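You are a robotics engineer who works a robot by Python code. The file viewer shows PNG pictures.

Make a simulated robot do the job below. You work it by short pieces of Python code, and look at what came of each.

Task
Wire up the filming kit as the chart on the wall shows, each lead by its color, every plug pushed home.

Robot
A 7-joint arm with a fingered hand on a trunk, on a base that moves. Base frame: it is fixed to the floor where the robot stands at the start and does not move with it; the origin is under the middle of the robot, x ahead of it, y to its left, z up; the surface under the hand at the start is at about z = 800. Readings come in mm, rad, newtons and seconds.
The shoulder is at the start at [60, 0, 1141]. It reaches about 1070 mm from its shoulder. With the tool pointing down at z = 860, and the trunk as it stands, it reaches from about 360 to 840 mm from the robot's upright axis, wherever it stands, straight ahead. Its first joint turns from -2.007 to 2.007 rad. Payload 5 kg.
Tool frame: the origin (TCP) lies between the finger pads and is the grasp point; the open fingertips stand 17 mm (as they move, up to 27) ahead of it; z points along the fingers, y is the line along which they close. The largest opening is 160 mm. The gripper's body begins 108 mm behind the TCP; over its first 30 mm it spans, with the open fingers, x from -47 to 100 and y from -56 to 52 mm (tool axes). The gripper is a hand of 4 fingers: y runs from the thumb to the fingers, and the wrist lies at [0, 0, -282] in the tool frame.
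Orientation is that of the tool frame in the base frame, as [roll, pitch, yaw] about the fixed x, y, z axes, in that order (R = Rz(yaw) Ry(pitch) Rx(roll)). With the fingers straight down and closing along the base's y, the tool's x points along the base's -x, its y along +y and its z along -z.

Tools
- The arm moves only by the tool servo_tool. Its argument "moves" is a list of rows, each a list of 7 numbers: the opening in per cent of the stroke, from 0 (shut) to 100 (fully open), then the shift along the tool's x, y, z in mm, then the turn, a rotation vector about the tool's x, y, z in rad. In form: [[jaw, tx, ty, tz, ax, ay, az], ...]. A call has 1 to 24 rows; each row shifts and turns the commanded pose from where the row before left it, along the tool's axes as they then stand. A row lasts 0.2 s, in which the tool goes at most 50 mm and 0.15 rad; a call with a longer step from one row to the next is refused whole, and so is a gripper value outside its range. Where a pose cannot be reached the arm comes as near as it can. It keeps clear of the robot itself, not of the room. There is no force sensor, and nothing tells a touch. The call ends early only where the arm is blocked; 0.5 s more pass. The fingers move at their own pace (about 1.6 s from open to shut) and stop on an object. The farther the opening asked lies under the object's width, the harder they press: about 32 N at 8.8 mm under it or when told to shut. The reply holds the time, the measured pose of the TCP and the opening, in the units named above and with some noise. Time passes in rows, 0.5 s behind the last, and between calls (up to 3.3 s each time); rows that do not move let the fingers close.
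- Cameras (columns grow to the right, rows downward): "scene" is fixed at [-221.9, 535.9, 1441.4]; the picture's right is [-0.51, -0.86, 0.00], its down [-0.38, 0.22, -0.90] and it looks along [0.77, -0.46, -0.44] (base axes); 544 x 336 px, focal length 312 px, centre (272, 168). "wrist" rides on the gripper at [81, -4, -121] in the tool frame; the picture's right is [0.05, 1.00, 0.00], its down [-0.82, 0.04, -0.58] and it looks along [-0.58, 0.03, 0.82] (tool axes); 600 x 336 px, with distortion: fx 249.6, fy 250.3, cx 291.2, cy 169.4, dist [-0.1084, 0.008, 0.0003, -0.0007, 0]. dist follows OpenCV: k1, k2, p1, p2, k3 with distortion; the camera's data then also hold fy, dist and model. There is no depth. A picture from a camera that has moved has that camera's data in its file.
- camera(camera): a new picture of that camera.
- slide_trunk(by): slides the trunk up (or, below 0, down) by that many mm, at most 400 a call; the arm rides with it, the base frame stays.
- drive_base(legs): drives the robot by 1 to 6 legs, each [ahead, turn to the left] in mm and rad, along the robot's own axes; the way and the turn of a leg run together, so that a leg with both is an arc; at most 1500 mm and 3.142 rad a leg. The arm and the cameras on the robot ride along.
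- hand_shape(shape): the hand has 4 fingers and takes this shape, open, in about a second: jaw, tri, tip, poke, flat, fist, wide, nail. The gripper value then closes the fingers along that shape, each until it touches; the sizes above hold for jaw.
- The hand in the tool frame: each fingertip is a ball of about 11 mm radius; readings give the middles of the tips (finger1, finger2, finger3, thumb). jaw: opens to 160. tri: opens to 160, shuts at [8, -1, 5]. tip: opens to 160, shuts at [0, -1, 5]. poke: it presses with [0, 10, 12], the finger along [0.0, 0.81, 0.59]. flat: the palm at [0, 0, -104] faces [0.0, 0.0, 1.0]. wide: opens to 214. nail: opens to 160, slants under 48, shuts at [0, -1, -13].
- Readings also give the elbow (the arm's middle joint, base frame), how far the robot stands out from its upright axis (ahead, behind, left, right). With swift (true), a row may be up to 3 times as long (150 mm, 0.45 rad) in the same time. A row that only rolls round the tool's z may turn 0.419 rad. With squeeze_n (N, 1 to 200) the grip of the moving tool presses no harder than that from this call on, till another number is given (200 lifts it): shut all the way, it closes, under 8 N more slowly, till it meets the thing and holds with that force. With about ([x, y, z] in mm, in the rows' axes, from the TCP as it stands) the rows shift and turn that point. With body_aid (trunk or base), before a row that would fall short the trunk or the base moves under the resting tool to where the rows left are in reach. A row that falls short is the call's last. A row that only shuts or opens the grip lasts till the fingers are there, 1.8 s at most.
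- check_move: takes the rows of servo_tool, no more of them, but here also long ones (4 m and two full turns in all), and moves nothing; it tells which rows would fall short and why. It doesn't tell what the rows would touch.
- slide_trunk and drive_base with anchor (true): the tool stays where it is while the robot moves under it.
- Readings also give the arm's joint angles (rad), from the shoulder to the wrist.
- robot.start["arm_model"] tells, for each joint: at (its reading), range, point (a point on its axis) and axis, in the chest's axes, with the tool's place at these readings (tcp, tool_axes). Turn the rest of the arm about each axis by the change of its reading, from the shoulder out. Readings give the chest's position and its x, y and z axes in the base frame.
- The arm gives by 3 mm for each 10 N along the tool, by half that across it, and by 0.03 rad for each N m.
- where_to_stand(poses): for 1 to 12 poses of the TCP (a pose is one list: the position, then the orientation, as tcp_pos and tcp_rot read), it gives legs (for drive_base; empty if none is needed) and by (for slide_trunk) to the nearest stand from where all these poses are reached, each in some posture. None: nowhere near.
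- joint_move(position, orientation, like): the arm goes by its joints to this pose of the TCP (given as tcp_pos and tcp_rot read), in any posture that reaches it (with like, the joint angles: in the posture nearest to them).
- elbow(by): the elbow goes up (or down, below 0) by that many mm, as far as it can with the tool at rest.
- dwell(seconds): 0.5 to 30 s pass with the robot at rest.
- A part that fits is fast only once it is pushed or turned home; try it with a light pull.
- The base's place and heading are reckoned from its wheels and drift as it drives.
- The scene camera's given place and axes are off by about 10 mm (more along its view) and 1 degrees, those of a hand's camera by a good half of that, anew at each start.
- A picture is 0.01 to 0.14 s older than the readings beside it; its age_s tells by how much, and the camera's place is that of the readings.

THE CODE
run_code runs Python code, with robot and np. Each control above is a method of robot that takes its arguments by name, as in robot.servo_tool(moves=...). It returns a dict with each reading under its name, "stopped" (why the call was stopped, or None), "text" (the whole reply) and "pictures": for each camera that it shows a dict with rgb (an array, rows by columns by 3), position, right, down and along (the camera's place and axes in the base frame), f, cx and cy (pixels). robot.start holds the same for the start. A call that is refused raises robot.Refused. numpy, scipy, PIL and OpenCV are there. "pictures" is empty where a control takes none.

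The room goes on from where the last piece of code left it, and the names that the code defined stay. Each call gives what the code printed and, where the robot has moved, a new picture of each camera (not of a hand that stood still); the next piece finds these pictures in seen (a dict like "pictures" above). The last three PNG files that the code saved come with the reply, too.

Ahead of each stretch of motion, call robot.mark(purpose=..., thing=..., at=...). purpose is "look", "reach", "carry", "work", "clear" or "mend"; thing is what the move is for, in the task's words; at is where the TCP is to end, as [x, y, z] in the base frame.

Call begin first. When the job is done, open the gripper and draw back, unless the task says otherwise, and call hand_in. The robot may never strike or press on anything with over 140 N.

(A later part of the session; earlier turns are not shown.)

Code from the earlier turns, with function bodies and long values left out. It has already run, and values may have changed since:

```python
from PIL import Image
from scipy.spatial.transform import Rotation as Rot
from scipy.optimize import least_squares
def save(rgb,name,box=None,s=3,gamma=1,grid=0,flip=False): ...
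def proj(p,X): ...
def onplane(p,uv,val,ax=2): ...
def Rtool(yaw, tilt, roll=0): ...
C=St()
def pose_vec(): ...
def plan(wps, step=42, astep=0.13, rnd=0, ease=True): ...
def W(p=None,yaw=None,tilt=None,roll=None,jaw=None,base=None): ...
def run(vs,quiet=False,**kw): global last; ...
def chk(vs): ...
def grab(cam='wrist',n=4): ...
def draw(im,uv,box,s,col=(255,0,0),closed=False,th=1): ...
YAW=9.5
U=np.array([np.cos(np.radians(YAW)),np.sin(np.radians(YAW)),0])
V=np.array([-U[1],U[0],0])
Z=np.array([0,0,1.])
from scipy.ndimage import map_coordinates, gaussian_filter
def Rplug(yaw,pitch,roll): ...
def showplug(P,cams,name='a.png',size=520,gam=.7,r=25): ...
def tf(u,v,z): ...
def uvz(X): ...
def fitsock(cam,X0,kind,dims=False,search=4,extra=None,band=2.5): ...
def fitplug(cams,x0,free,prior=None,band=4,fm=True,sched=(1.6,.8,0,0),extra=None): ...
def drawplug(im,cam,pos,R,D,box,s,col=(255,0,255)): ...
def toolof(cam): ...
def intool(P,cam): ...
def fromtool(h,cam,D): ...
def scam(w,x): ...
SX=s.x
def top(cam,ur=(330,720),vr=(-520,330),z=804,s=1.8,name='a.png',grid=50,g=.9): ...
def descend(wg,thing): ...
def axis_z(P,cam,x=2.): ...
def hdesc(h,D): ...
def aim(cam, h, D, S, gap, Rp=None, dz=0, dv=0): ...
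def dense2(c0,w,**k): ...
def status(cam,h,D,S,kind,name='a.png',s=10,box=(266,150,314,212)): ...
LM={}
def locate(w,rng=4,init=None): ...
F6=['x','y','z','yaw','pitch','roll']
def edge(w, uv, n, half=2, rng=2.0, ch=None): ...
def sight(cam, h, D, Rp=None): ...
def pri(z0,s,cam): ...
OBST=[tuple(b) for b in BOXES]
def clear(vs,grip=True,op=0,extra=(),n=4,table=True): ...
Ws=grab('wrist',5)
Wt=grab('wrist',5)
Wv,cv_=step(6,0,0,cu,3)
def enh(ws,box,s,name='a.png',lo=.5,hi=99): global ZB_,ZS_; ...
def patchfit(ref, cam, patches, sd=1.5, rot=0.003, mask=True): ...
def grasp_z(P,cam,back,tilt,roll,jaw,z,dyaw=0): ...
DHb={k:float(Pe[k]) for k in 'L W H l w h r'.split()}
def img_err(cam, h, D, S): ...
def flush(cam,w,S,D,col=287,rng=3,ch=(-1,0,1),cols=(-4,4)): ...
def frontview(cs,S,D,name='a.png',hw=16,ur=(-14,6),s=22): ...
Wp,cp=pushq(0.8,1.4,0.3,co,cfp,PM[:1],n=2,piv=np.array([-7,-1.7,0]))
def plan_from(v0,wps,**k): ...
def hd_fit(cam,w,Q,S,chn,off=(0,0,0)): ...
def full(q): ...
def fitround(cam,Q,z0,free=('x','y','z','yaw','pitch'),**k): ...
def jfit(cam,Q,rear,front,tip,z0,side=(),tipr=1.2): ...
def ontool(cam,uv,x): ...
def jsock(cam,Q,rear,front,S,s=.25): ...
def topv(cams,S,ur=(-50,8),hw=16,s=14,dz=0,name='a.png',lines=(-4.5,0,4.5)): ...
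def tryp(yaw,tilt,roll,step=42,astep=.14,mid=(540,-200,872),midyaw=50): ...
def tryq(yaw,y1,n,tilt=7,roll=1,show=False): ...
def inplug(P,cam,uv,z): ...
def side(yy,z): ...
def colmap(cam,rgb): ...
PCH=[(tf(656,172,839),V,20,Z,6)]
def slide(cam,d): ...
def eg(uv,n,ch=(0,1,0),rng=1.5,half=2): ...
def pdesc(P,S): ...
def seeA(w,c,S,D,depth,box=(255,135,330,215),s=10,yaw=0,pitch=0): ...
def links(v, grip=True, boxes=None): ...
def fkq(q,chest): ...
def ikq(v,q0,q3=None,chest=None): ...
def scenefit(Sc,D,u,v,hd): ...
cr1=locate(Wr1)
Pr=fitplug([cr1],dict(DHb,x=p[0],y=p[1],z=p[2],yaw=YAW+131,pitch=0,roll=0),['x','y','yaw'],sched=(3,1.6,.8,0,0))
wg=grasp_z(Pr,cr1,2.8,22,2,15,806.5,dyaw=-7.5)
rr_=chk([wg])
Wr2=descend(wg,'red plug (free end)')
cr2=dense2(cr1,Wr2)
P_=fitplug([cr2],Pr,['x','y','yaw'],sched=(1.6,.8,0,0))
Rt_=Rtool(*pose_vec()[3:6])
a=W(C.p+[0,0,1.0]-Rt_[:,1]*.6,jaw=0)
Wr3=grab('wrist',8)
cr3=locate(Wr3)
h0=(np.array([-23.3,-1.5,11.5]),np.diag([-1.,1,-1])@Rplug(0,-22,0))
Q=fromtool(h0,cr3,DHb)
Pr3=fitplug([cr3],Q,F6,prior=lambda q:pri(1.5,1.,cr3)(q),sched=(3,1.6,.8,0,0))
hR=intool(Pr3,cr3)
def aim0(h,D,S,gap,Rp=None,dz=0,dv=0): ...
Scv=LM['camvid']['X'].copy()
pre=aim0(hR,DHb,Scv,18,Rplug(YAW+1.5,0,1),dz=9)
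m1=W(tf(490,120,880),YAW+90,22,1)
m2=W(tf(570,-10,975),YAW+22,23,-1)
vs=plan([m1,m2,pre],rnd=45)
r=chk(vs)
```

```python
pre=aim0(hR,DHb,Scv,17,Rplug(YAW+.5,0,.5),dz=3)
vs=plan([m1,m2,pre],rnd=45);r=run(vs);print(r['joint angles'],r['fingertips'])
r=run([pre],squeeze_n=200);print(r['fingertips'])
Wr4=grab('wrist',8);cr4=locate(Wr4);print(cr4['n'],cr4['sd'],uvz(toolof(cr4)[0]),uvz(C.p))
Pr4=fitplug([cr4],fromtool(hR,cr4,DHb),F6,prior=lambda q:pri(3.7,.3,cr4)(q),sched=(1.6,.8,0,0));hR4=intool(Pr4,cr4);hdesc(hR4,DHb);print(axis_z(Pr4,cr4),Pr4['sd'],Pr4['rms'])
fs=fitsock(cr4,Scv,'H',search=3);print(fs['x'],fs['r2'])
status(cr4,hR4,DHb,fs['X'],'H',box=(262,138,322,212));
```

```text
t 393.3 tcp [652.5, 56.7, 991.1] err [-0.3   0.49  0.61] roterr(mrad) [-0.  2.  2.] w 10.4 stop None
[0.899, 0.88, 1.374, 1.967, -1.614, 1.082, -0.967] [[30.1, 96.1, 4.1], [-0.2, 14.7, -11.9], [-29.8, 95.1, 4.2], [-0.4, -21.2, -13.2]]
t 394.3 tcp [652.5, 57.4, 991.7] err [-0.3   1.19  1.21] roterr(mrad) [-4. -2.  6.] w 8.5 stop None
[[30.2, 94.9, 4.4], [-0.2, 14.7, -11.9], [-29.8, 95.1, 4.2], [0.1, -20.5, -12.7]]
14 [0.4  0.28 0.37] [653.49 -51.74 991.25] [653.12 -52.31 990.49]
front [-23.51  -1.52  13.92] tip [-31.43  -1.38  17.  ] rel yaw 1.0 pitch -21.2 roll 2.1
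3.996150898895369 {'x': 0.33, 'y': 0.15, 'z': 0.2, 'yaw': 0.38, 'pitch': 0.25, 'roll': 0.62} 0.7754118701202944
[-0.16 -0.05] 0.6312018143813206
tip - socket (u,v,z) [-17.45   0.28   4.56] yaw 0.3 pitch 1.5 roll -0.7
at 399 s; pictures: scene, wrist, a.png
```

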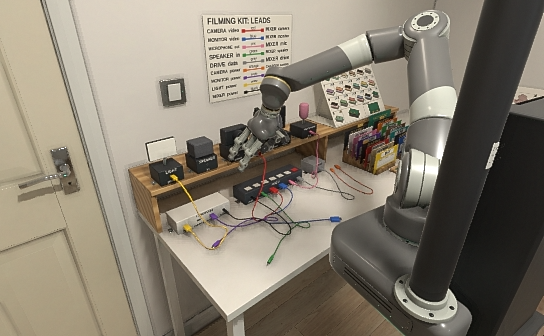

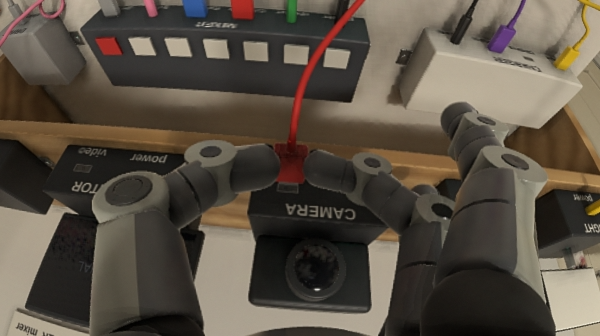

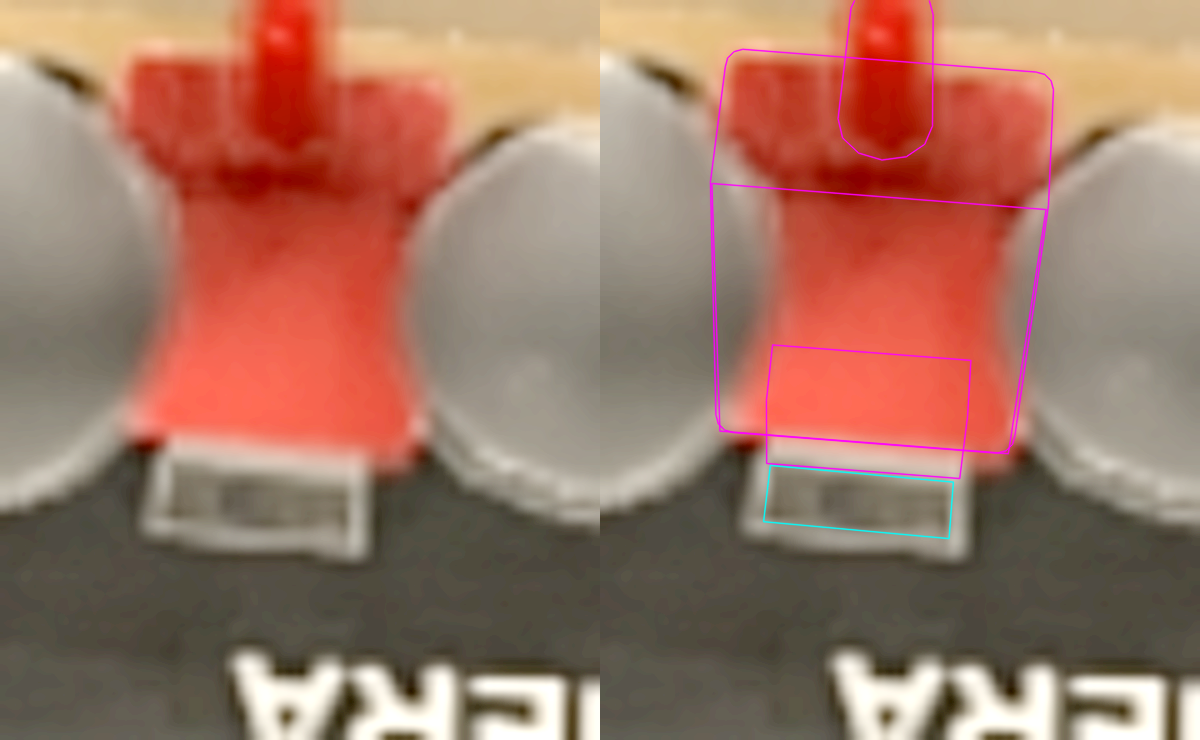

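```python
print(PCH)
enh([Wr3,Wr4],(268,138,314,198),14)
for w in(Wr3,Wr4):
    print('rear bottom',[np.round(edge(w,p,(0,1),1.5,2.5,[1,-1,0]),2) for p in((279.5,144.3),(301.5,145.3))],'front',[np.round(edge(w,p,(0,1),2,2.5,[1,-1,0]),2) for p in((283,181.7),(294,182.7))],'rear top',[np.round(edge(w,p,(0,1),1.5,2.5,[1,0,0]),2) for p in((284,157),(298,158))])
```

```text
[(array([618.62, 277.91, 839.  ]), array([-0.17,  0.99,  0.  ]), 20, array([0., 0., 1.]), 6)]
rear bottom [array([279.5, 143.6]), array([301.5 , 145.55])] front [array([283.  , 182.05]), array([294.  , 182.65])] rear top [array([284.  , 157.35]), array([298. , 157.8])]
rear bottom [array([279.5, 142.4]), array([301.5, 144.8])] front [array([283. , 181.6]), array([294.  , 182.75])] rear top [array([284. , 157.6]), array([298., 160.])]
at 399 s; pictures: a.png
```

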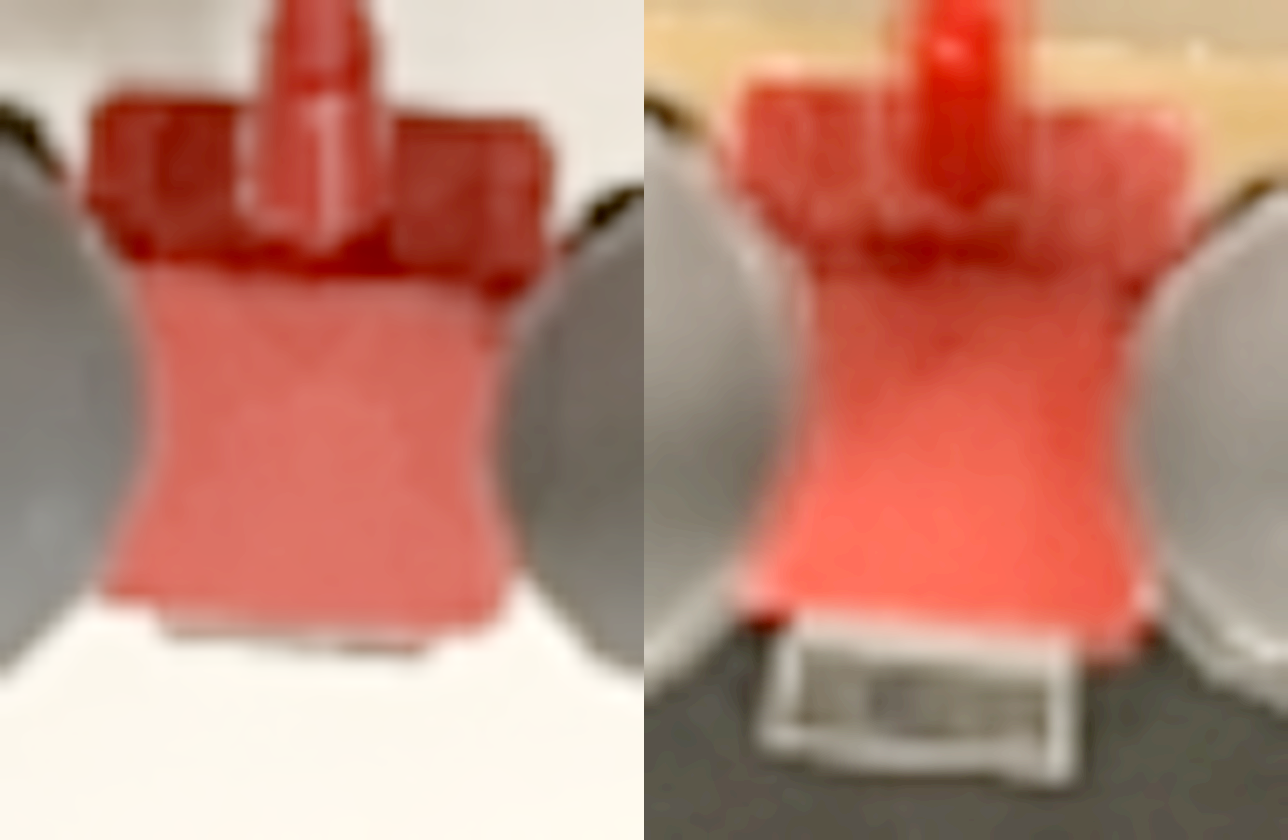

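```python
PCM=[(tf(706.5,-28,999),V,27,Z,6.5)]
hR5=((hR[0]+hR4[0])/2,np.diag([-1.,1,-1])@Rplug(1.3,-22,2.7));hdesc(hR5,DHb)
Scv=fs['X'].copy()
robot.mark(purpose='work',thing='red plug into CAMERA video',at=list(tf(678.6,-52,987.5).round()))
v=aim(cr4,hR5,DHb,Scv,4,Rplug(YAW+.5,0,0),dz=1.0);print(uvz(v[:3]),v[3:6]-[YAW,0,0])
r=run([v])
Wr5=grab('wrist',8);cr5=patchfit(cr4,dense2(cr4,Wr5),PCM,mask=False,rot=.001,sd=.8);print(cr5['ncc'],cr5['dev'],uvz(toolof(cr5)[0]-C.p))
status(cr5,hR5,DHb,Scv,'H',box=(262,138,322,212));
```

```text
front [-23.77  -1.29  14.35] tip [-31.65  -1.12  17.53] rel yaw 1.3 pitch -22.0 roll 2.7
[666.21 -52.84 987.84] [-1.05 22.23 -1.99]
t 400.0 tcp [666.6, 59.8, 987.7] err [ 0.8   1.96 -0.14] roterr(mrad) [ 1. -3. -4.] w 5.8 stop None
[0.95] [-0.09  0.03  0.06] [ 1.02  0.15 -0.04]
tip - socket (u,v,z) [-3.35 -0.63  0.34] yaw 0.2 pitch 0.2 roll 0.4
at 404 s; pictures: scene, wrist, a.png
```

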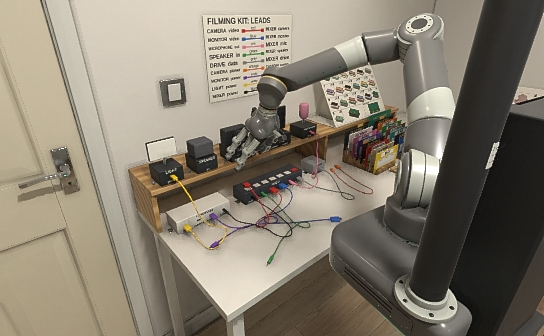

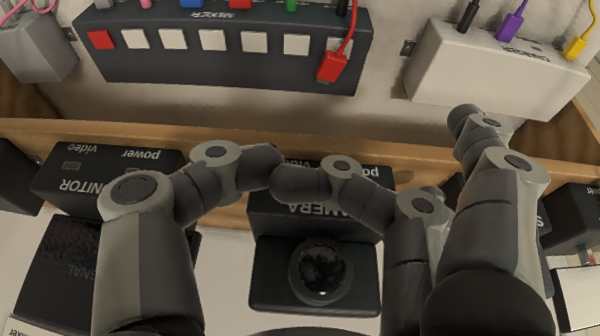

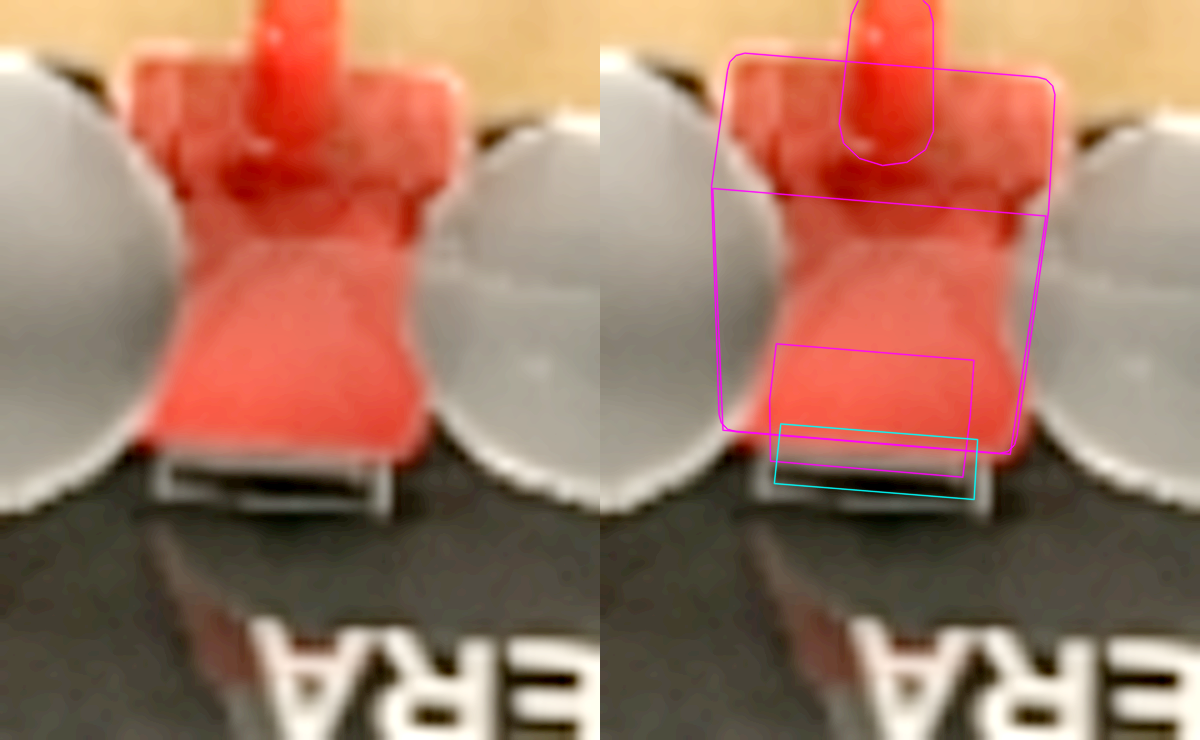

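```python
Wd1=grab('wrist',8);cd1=patchfit(cr4,dense2(cr5,Wd1),PCM,mask=False,rot=.001,sd=.8);print(cd1['ncc'])
Sd=scam(grab('scene',10),SX)
a=save(Wd1['rgb'],None,(250,0,420,110),6,.7);b=save(Wr4['rgb'],None,(250,0,420,110),6,.7);Image.fromarray(np.vstack([a,b])).save('a.png')
save(Sd['rgb'],'b.png',(170,150,350,275),7,.7)
Image.fromarray(np.hstack([save(x,None,(262,100,362,212),2) for x in Wr5['all']])).save('c.png')
```

```text
[0.66]
at 404 s; pictures: a.png, b.png, c.png
```

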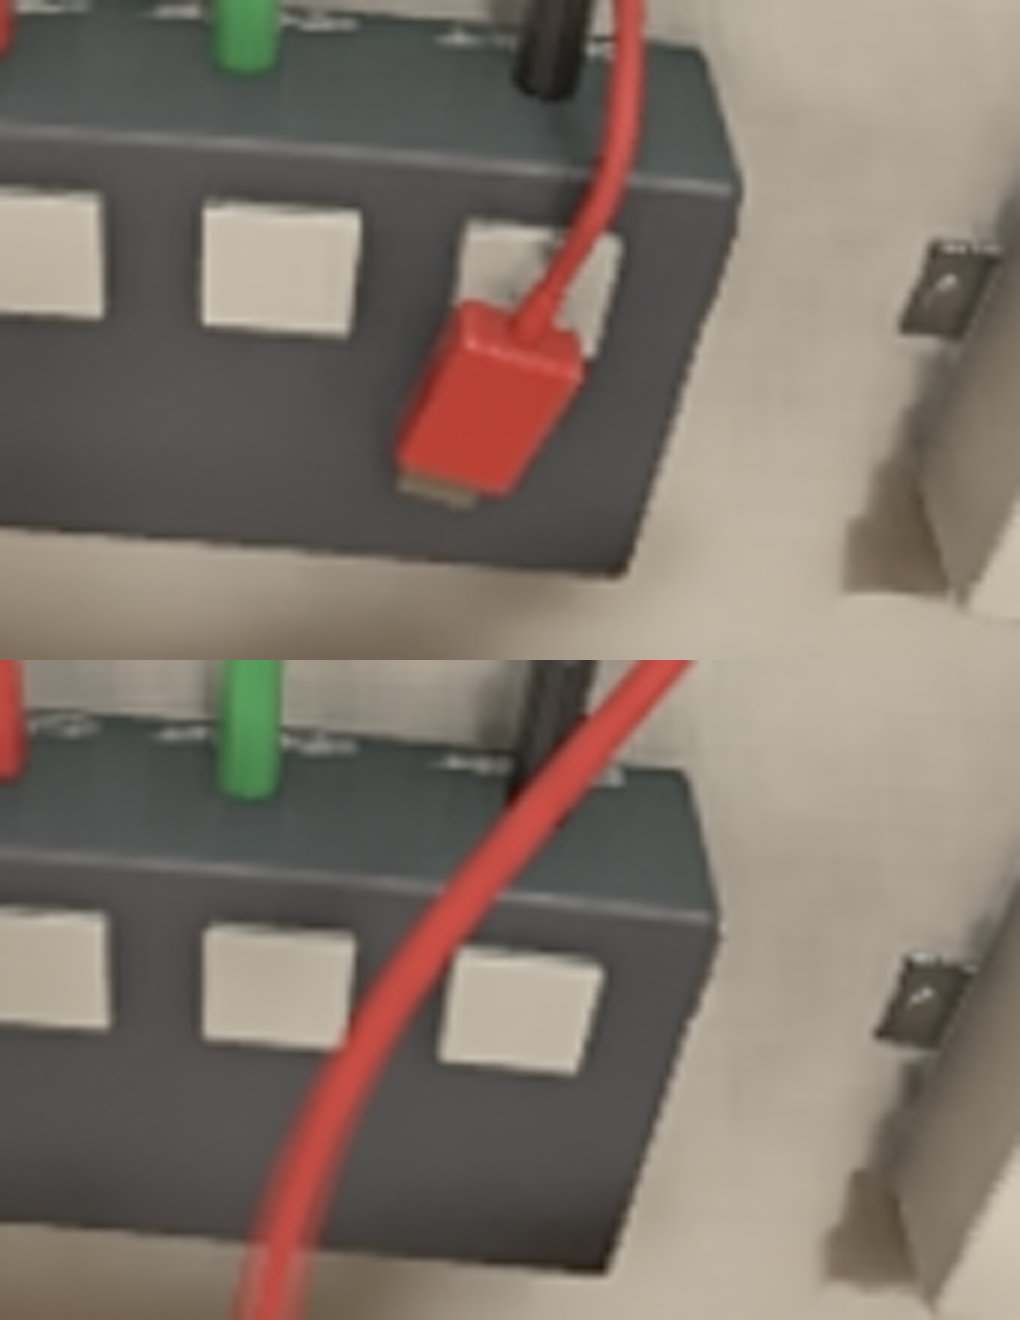

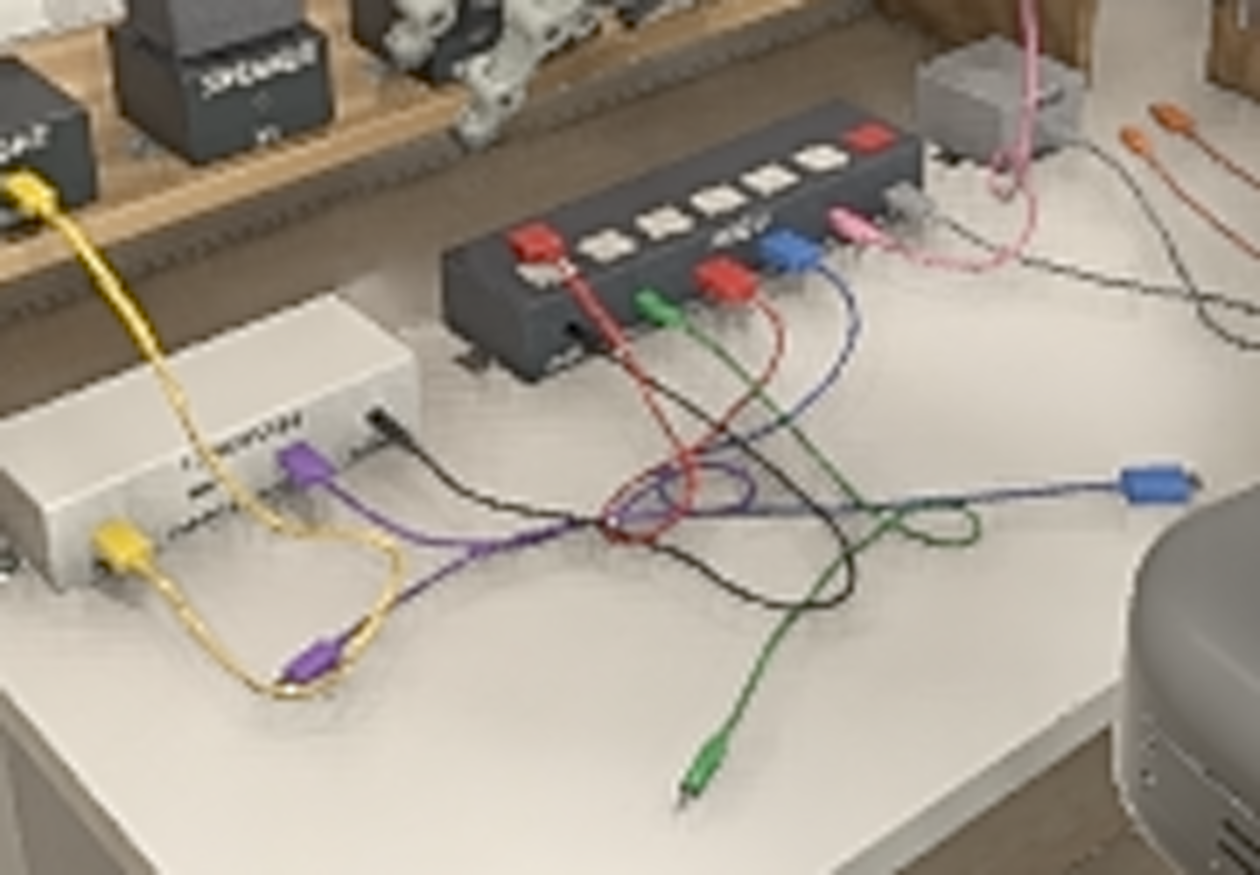

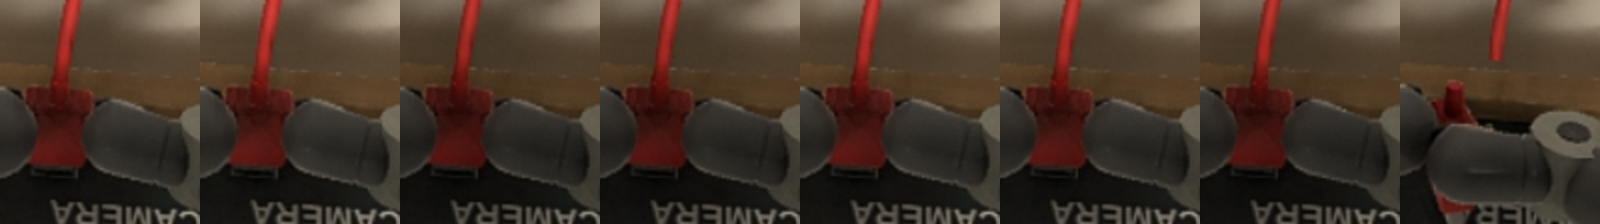

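```python
enh([Ws,Wt,Wv,Wp],(262,120,327,200),6,'a.png')
top(Sd,ur=(330,730),vr=(-260,290),s=2.6,name='t.png')
cd1=locate(Wd1);print(cd1['n'],uvz(toolof(cd1)[0]))
def tri(cams,uvs):
    def res(X): return np.concatenate([proj(c,X)-np.array(u) for c,u in zip(cams,uvs)])
    s=least_squares(res,tf(650,0,850));return s.x,s.fun
p=tf(708,-27,855)
Pd=fitplug([cd1],dict(DHb,x=p[0],y=p[1],z=p[2],yaw=YAW-14,pitch=-6,roll=0),F6,prior=lambda q:[(q['z']-854.6)/.5],fm=False,sched=(1.6,.8,0,0));pdesc(Pd,np.zeros(3));print(Pd['sd']);showplug(Pd,[cd1,Sd],'b.png',600,r=45)
```

```text
10 [667.32 -52.57 988.01]
front [706.08 -26.5  853.96] tip [714.15 -28.47 852.15] rear [679.02 -19.91 860.  ] yaw -13.7 pitch -12.3 roll -0.6
{'x': 0.31, 'y': 0.14, 'z': 0.43, 'yaw': 0.21, 'pitch': 0.38, 'roll': 0.44}
at 404 s; pictures: a.png, t.png, b.png
```

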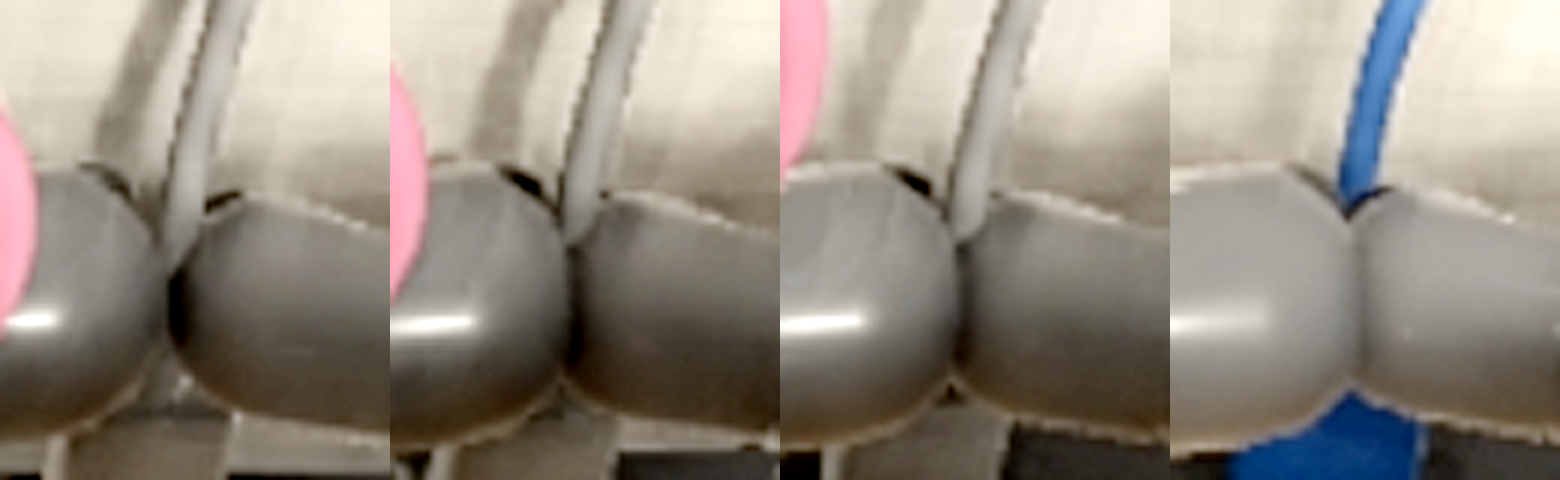

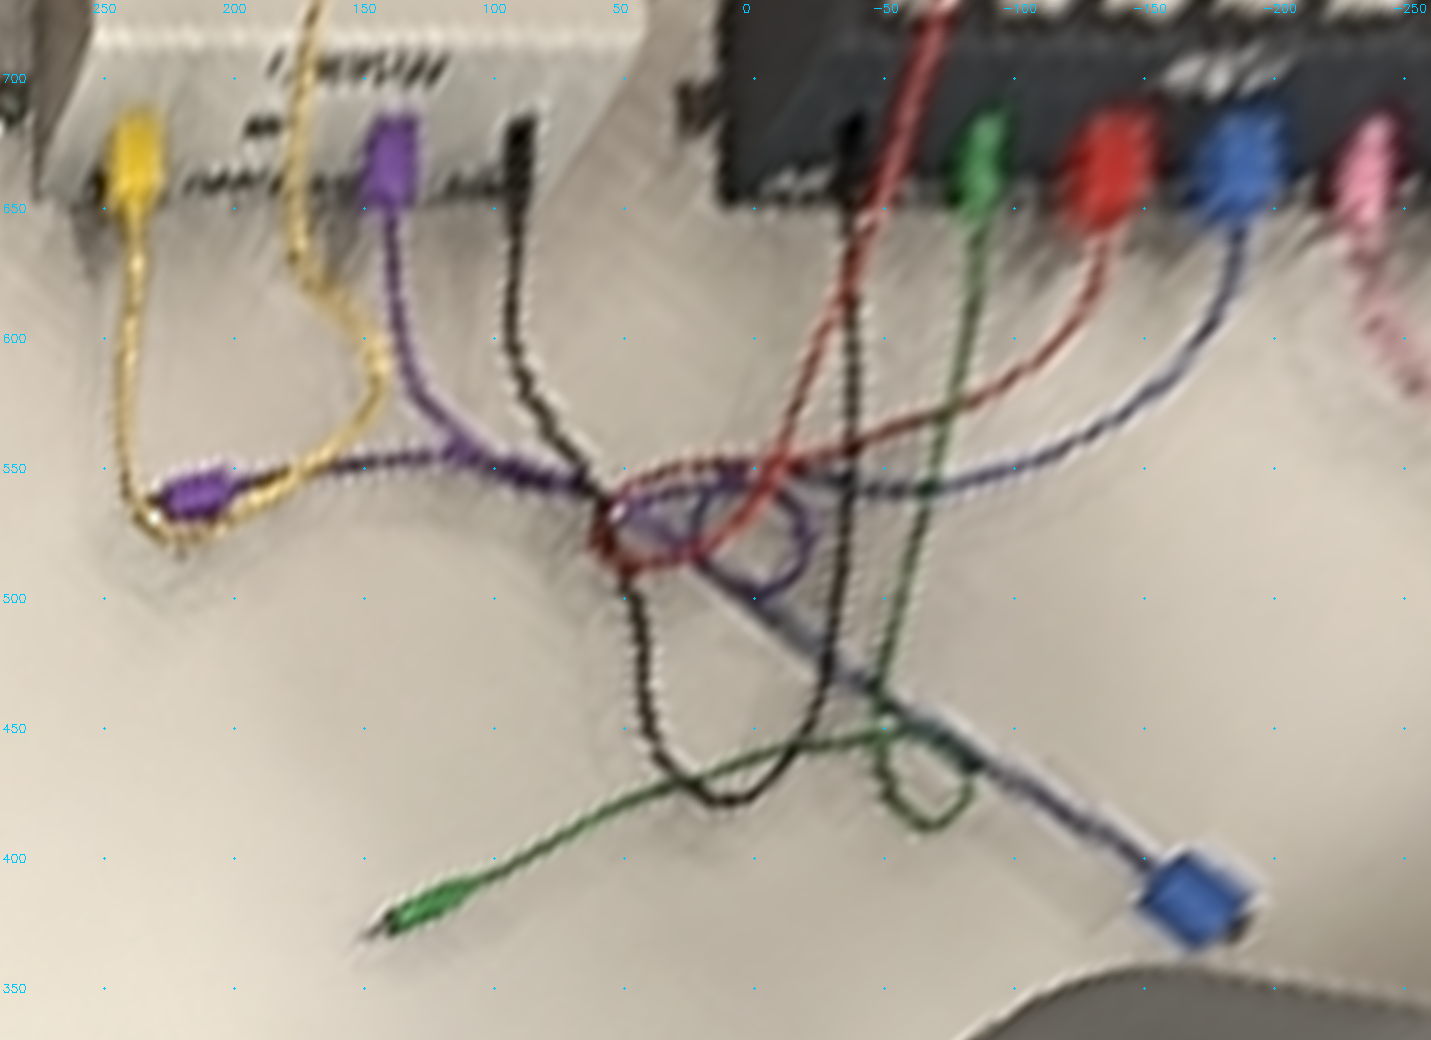

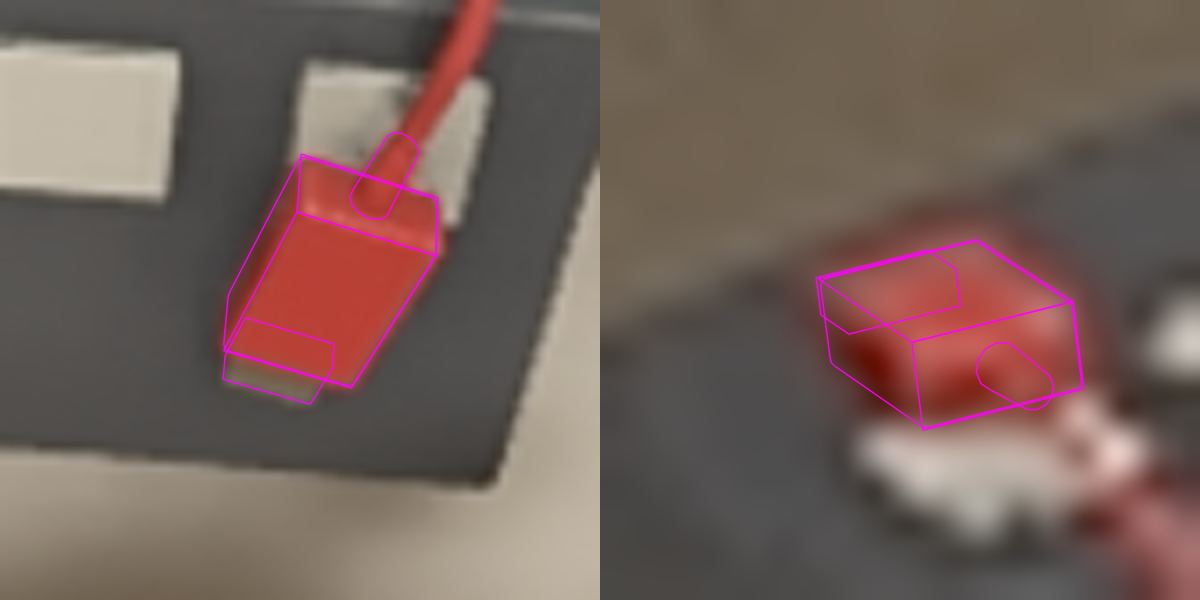

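```python
def cordline(w,rows,x0,ch=(1,-.5,-.5),hw=7):
    img=gaussian_filter(w['rgb']@np.array(ch,float),.6);o=[];x=x0
    for y in rows:
        xs=np.arange(int(x)-hw,int(x)+hw+1);p=img[y,xs];p=np.maximum(p-(p.max()+np.percentile(p,20))/2,0);x=(xs*p).sum()/p.sum();o.append((x,y))
    return np.array(o,float)
def tricord(c1,l1,c2,l2,zr=(815,880)):
    from scipy.interpolate import interp1d
    l2f=interp1d(np.arange(len(l2)),l2,axis=0)(np.linspace(0,len(l2)-1,400));out=[]
    for uv in l1:
        X=np.array([onplane(c1,uv,z) for z in np.arange(zr[0],zr[1],.25)]);d=np.linalg.norm(proj(c2,X)[:,None]-l2f[None],axis=2).min(1);out.append(np.r_[uvz(X[d.argmin()]),d.min()])
    return np.array(out)
lw=cordline(Wd1,range(48,1,-3),341.5);ls=cordline(Sd,range(190,212,1),252.5,hw=3)
print(np.round(tricord(cd1,lw,Sd,ls),1))
OBST.append((665.8,685.8,-268,-8,848,852.6))
g=W(tf(656,-12,857),YAW-11,23,11,12)
hv=W(tf(640,-10,888),YAW-11,23,11,12)
vs=plan([W(tf(628,-42,975),YAW-3,23,2,8),W(tf(622,-16,915),YAW-10,23,10,12),hv],rnd=30);clear(vs,grip=False,op=3);clear([hv,g],grip=False,op=3,n=6);clear([g],grip=True,op=-5,n=6);chk(vs+[g]);
```

```text
[[672.8 -16.4 856.2   4.8]
 [669.1 -15.2 857.2   4.4]
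 [665.5 -14.2 858.2   4. ]
 [662.1 -13.4 859.    3.5]
 [658.9 -12.6 859.5   3. ]
 [655.8 -12.1 860.    2.6]
 [652.9 -11.8 860.2   2.1]
 [650.1 -11.6 860.5   1.6]
 [647.5 -11.6 860.5   1. ]
 [644.9 -11.7 860.5   0.5]
 [642.5 -11.9 860.2   0. ]
 [640.6 -12.  859.    0. ]
 [638.7 -12.1 857.8   0. ]
 [636.9 -12.3 856.2   0. ]
 [635.  -12.5 855.    0. ]
 [633.1 -12.7 853.8   0. ]]
clearance: [(3.8, 'f3', 'box3', 'row', 4.0), (11.9, 'f3k1', 'box3', 'row', 4.0), (19.9, 'f3', 'box7', 'row', 0.0), (23.3, 'f3k1', 'box7', 'row', 4.0)]
clearance: [(3.8, 'f3', 'box3', 'row', 0.0), (5.7, 'f3k1', 'box3', 'row', 0.7), (5.8, 'th', 'box0', 'row', 1.0), (9.9, 'th', 'box21', 'row', 1.0), (10.7, 'f2', 'box0', 'row', 1.0), (11.0, 'f3k2', 'box3', 'row', 1.0)]
clearance: [(1.8, 'f1', 'box1', 'row', 0.0), (6.5, 'th', 'box0', 'row', 0.0), (9.3, 'f2', 'box0', 'row', 0.0), (9.5, 'th', 'box21', 'row', 0.0), (9.8, 'f2', 'box21', 'row', 0.0), (11.9, 'f3k2', 'box3', 'row', 0.0)]
every row is in reach
fingertips at the last pose, as now bent (base frame): [[625.0, 202.0, 866.0], [640.0, 92.0, 879.0], [680.0, 196.0, 889.0], [645.0, 78.0, 863.0]]
at 404 s; pictures: scene, wrist
```

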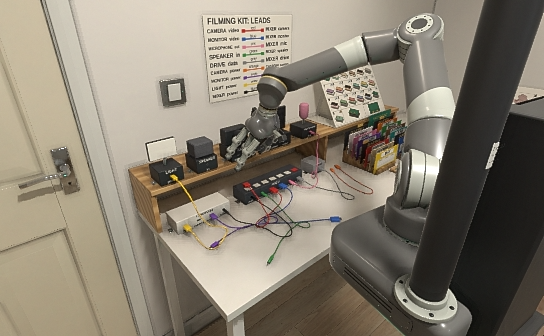

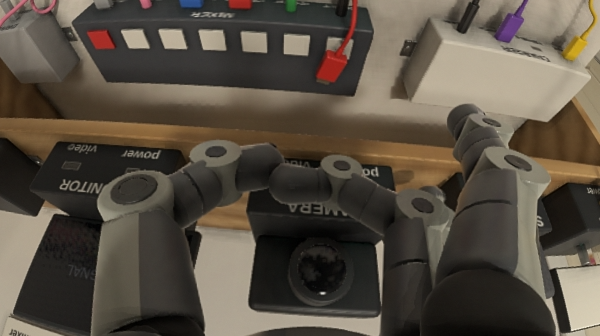

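```python
hv=W(tf(632,-10,882),YAW-9,23,11,12)
robot.mark(purpose='mend',thing='red plug (fell on the MIXER)',at=list(g[:3].round()))
vs=plan([W(tf(626,-42,975),YAW-3,23,2,8),W(tf(618,-16,915),YAW-8,23,10,12),hv],rnd=30);clear(vs,grip=False,op=3)
r=run(vs,squeeze_n=12);print(r['gripper_width'],r['fingertips'])
Wd2=grab('wrist',6);cd2=locate(Wd2);print(cd2['n'],uvz(toolof(cd2)[0]),cd2['sd'])
Pd2=fitplug([cd1,cd2],Pd,F6,sched=(1.6,.8,0,0));pdesc(Pd2,np.zeros(3));showplug(Pd2,[cd1,cd2],'b.png',600,r=45)
```

```text
clearance: [(17.0, 'f3', 'box3', 'row', 4.0), (20.7, 'f3', 'box7', 'row', 0.0), (23.1, 'f3k1', 'box3', 'row', 4.0)]
t 405.8 tcp [628.7, 93.6, 880.2] err [ 3.72 -0.85 -1.8 ] roterr(mrad) [-2.  2.  6.] w 18.5 stop None
18.5 [[30.6, 120.9, -12.6], [0.4, 20.5, -11.7], [-30.4, 121.5, -10.9], [-0.3, -21.7, -14.2]]
7 [632.84 -10.95 882.33] [0.31 0.49 0.31]
front [706.27 -26.63 854.21] tip [714.39 -28.66 852.7 ] rear [679.06 -19.83 859.26] yaw -14.0 pitch -10.2 roll -1.5
at 406 s; pictures: scene, wrist, b.png
```

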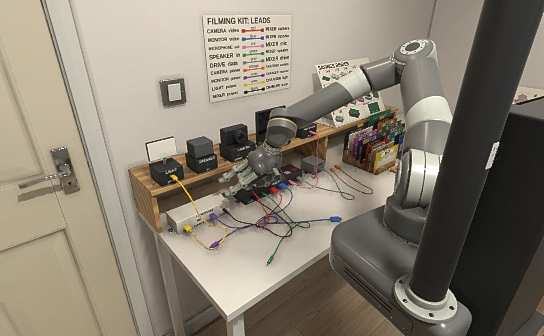

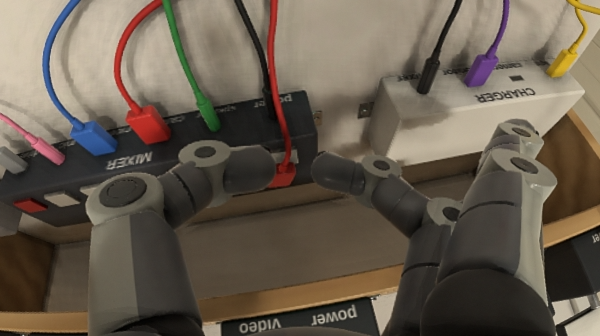

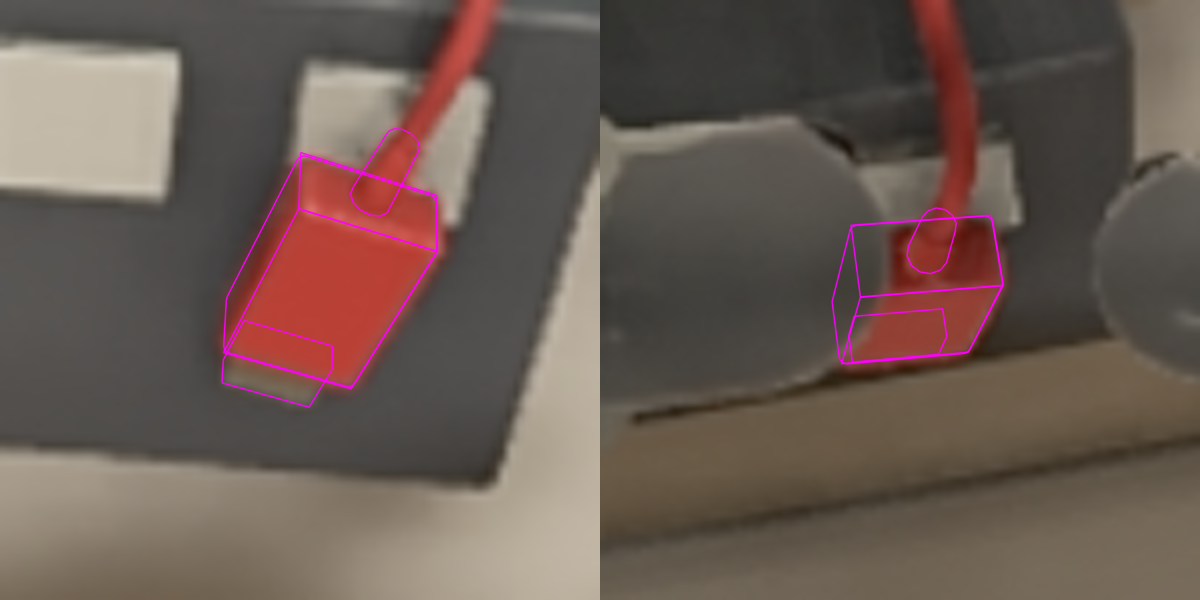

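```python
l2=cordline(Wd2,range(164,40,-2),286.5,hw=6)
print(np.round(tricord(cd1,lw,cd2,l2),1))
ls=cordline(Sd,range(186,212,1),249.5,hw=3)
print(np.round(tricord(cd2,l2[::3],Sd,ls),1))
save(Wd2['rgb'],'a.png',(390,10,600,130),6,.7);
```

```text
[[688.7 -11.8 828.5   0.1]
 [679.2 -12.1 839.2   0. ]
 [669.4 -12.9 851.    0. ]
 [663.4 -12.9 856.5   0.4]
 [658.6 -12.7 860.    0.8]
 [654.3 -12.7 863.    0.8]
 [650.2 -12.8 865.8   0.6]
 [646.2 -13.2 868.8   0.2]
 [639.4 -14.9 877.8   0. ]
 [643.6 -12.3 863.5   0.1]
 [641.8 -12.3 862.    0.1]
 [639.7 -12.4 861.    0. ]
 [637.5 -12.6 860.5   0.1]
 [635.4 -12.9 859.8   0. ]
 [633.6 -13.1 858.5   0.1]
 [631.9 -13.2 856.8   0. ]]
[[675.8 -17.6 858.2   0. ]
 [666.2 -14.9 859.5   0. ]
 [655.6 -13.2 861.8   0. ]
 [648.3 -12.5 862.    0. ]
 [643.6 -12.3 860.5   0. ]
 [640.4 -12.7 857.8   0. ]
 [637.4 -13.1 855.    0. ]
 [633.9 -13.3 852.8   0. ]
 [630.6 -14.  850.2   0. ]
 [627.1 -14.2 848.2   0. ]
 [623.2 -14.4 846.8   0. ]
 [619.6 -14.8 845.    0. ]
 [616.7 -14.7 842.8   0. ]
 [613.4 -14.5 841.    0. ]
 [610.6 -14.2 838.8   0. ]
 [607.7 -14.2 836.8   0. ]
 [604.3 -14.  835.5   0. ]
 [601.  -13.7 834.2   0. ]
 [598.  -13.3 832.8   0. ]
 [595.2 -12.9 831.    0. ]
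 [592.3 -12.2 829.8   0. ]]
at 406 s; pictures: a.png
```

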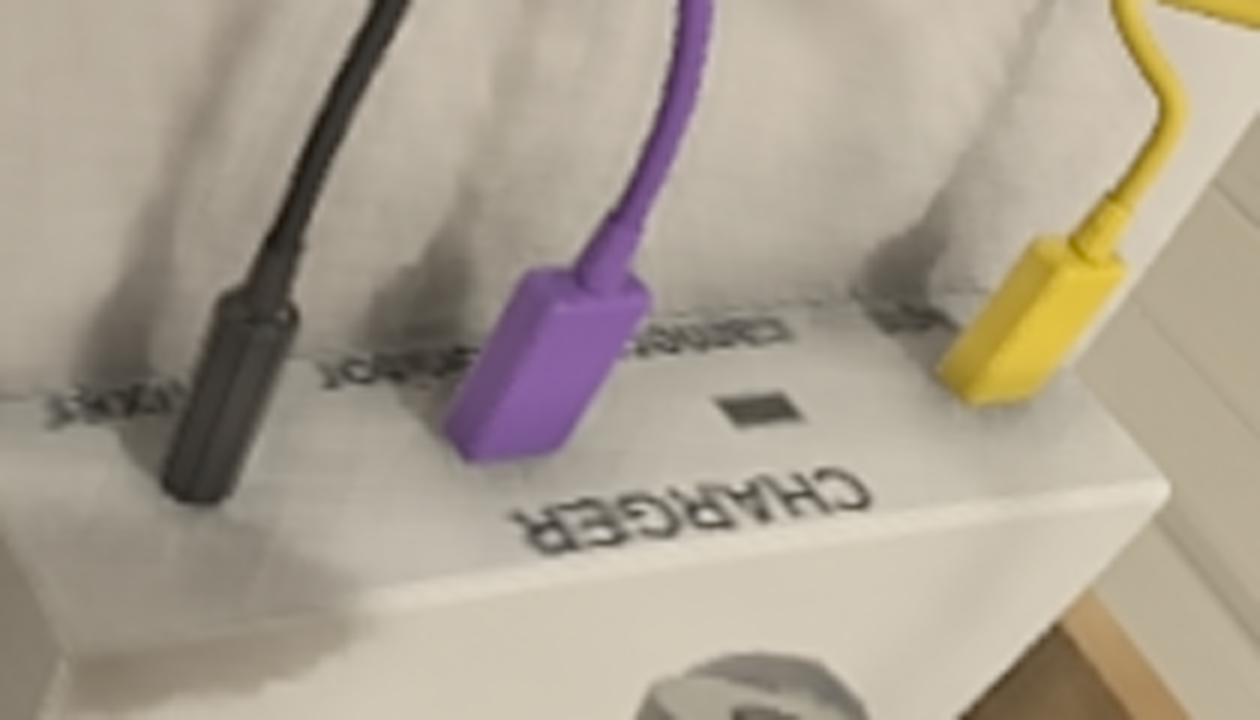

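```python
cp=tf(651.5,-13,862);Rg=Rtool(YAW-7,23,12)
g=W(cp-Rg@np.array([0,-2.6,-8.3]),YAW-7,23,12,9);print(uvz(g[:3]))
clear([pose_vec(),g],grip=False,op=1,n=4);clear([g],grip=True,op=-6,n=4)
r=run([W(g[:3]+Z*15-U*9,base=g),W(g[:3]+Z*4-U*1,base=g),g]);print(r['gripper_width'])
Wd3=grab('wrist',3);cd3=dense2(cd2,Wd3);print(uvz(toolof(cd3)[0]),cd3['q'])
pt,Rt=toolof(cd3);print('cord in tool',Rt.T@(cp-pt));enh([Wd3],(250,120,335,205),9)
```

```text
[655.22  -9.29 855.07]
clearance: [(3.6, 'th', 'box0', 'row', 1.0), (8.1, 'th', 'box21', 'row', 1.0), (8.5, 'thk1', 'box0', 'row', 1.0), (8.9, 'f2', 'box0', 'row', 1.0)]
clearance: [(4.6, 'th', 'box0', 'row', 0.0), (6.9, 'f1', 'box1', 'row', 0.0), (7.6, 'f2', 'box0', 'row', 0.0), (8.1, 'th', 'box21', 'row', 0.0)]
t 406.9 tcp [650.8, 98.7, 854.9] err [ 3.03 -0.28 -0.17] roterr(mrad) [-0. -1. -4.] w 12.6 stop None
12.6
[658.18 -11.6  853.  ] 1.216622233390808
cord in tool [  2.21  -0.3  -11.07]
at 407 s; pictures: scene, wrist, a.png
```

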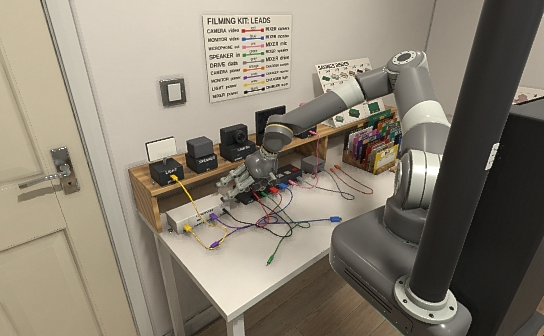

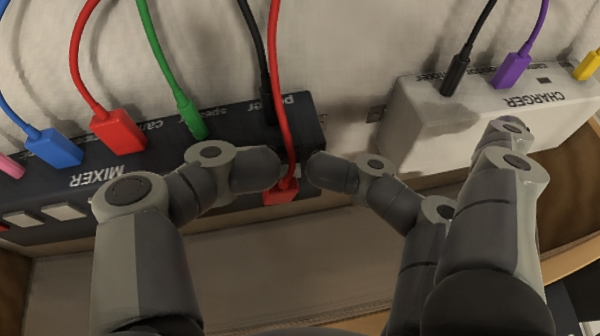

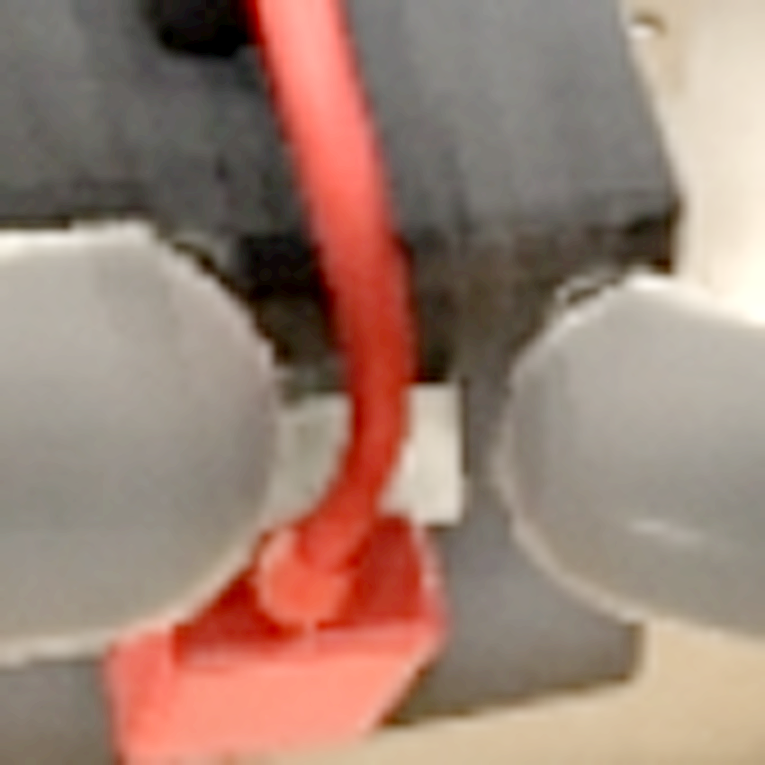

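```python
a=W(C.p+Z*1.5-U*2,jaw=4);b=W(a[:3],jaw=0)
c_=W(b[:3]+Z*16-U*6,jaw=0);d_=W(b[:3]+Z*32-U*32,tilt=25,jaw=0)
r=run([a,b,c_,d_],squeeze_n=200);print(r['gripper_width'],r['fingertips'])
Wd4=grab('wrist',2);enh([Wd4],(235,110,355,230),7)
```

```text
t 408.6 tcp [616.2, 93.6, 888.0] err [ 1.96  0.24 -0.57] roterr(mrad) [ 1. -2.  2.] w 0.0 stop None
0.0 [[30.5, 112.5, -4.6], [0.2, 5.9, -11.7], [-30.6, 113.3, -6.0], [-0.5, -10.6, -13.8]]
at 409 s; pictures: scene, wrist, a.png
```

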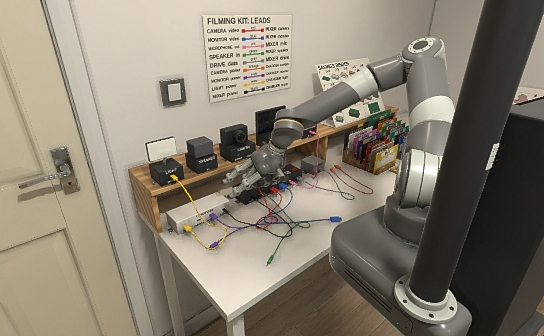

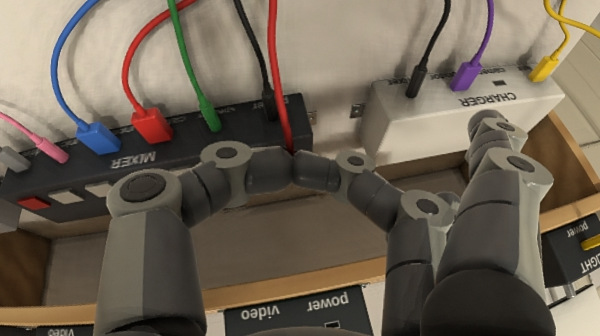

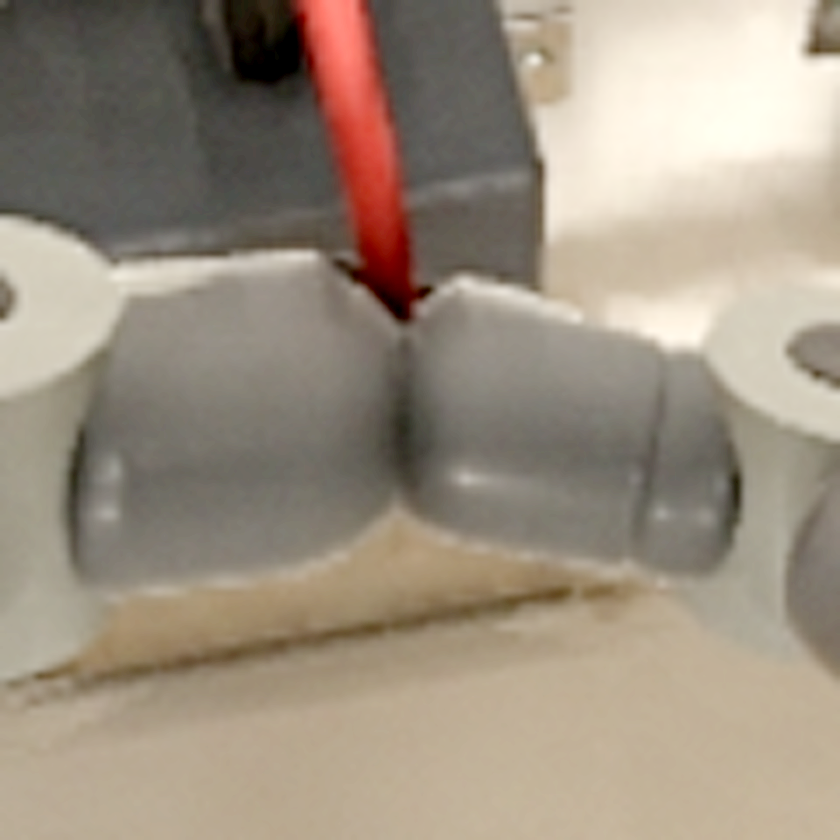

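```python
cd4=locate(Wd4);old=np.array([tf(*p) for p in tricord(cd2,l2[::3],Sd,ls)[:,:3]])
box=(230,0,350,200);im=save(Wd4['rgb'],None,box,4,.7);draw(im,proj(cd4,old),box,4,(0,255,255));drawplug(im,cd4,Pd2['pos'],Pd2['R'],Pd2,box,4)
Se=scam(grab('scene',3),SX);box=(205,150,325,250);im2=save(Se['rgb'],None,box,8,.7);draw(im2,proj(Se,old),box,8,(0,255,255))
Image.fromarray(np.hstack([im,im2])).save('a.png')
```

```text
at 409 s; pictures: a.png
```

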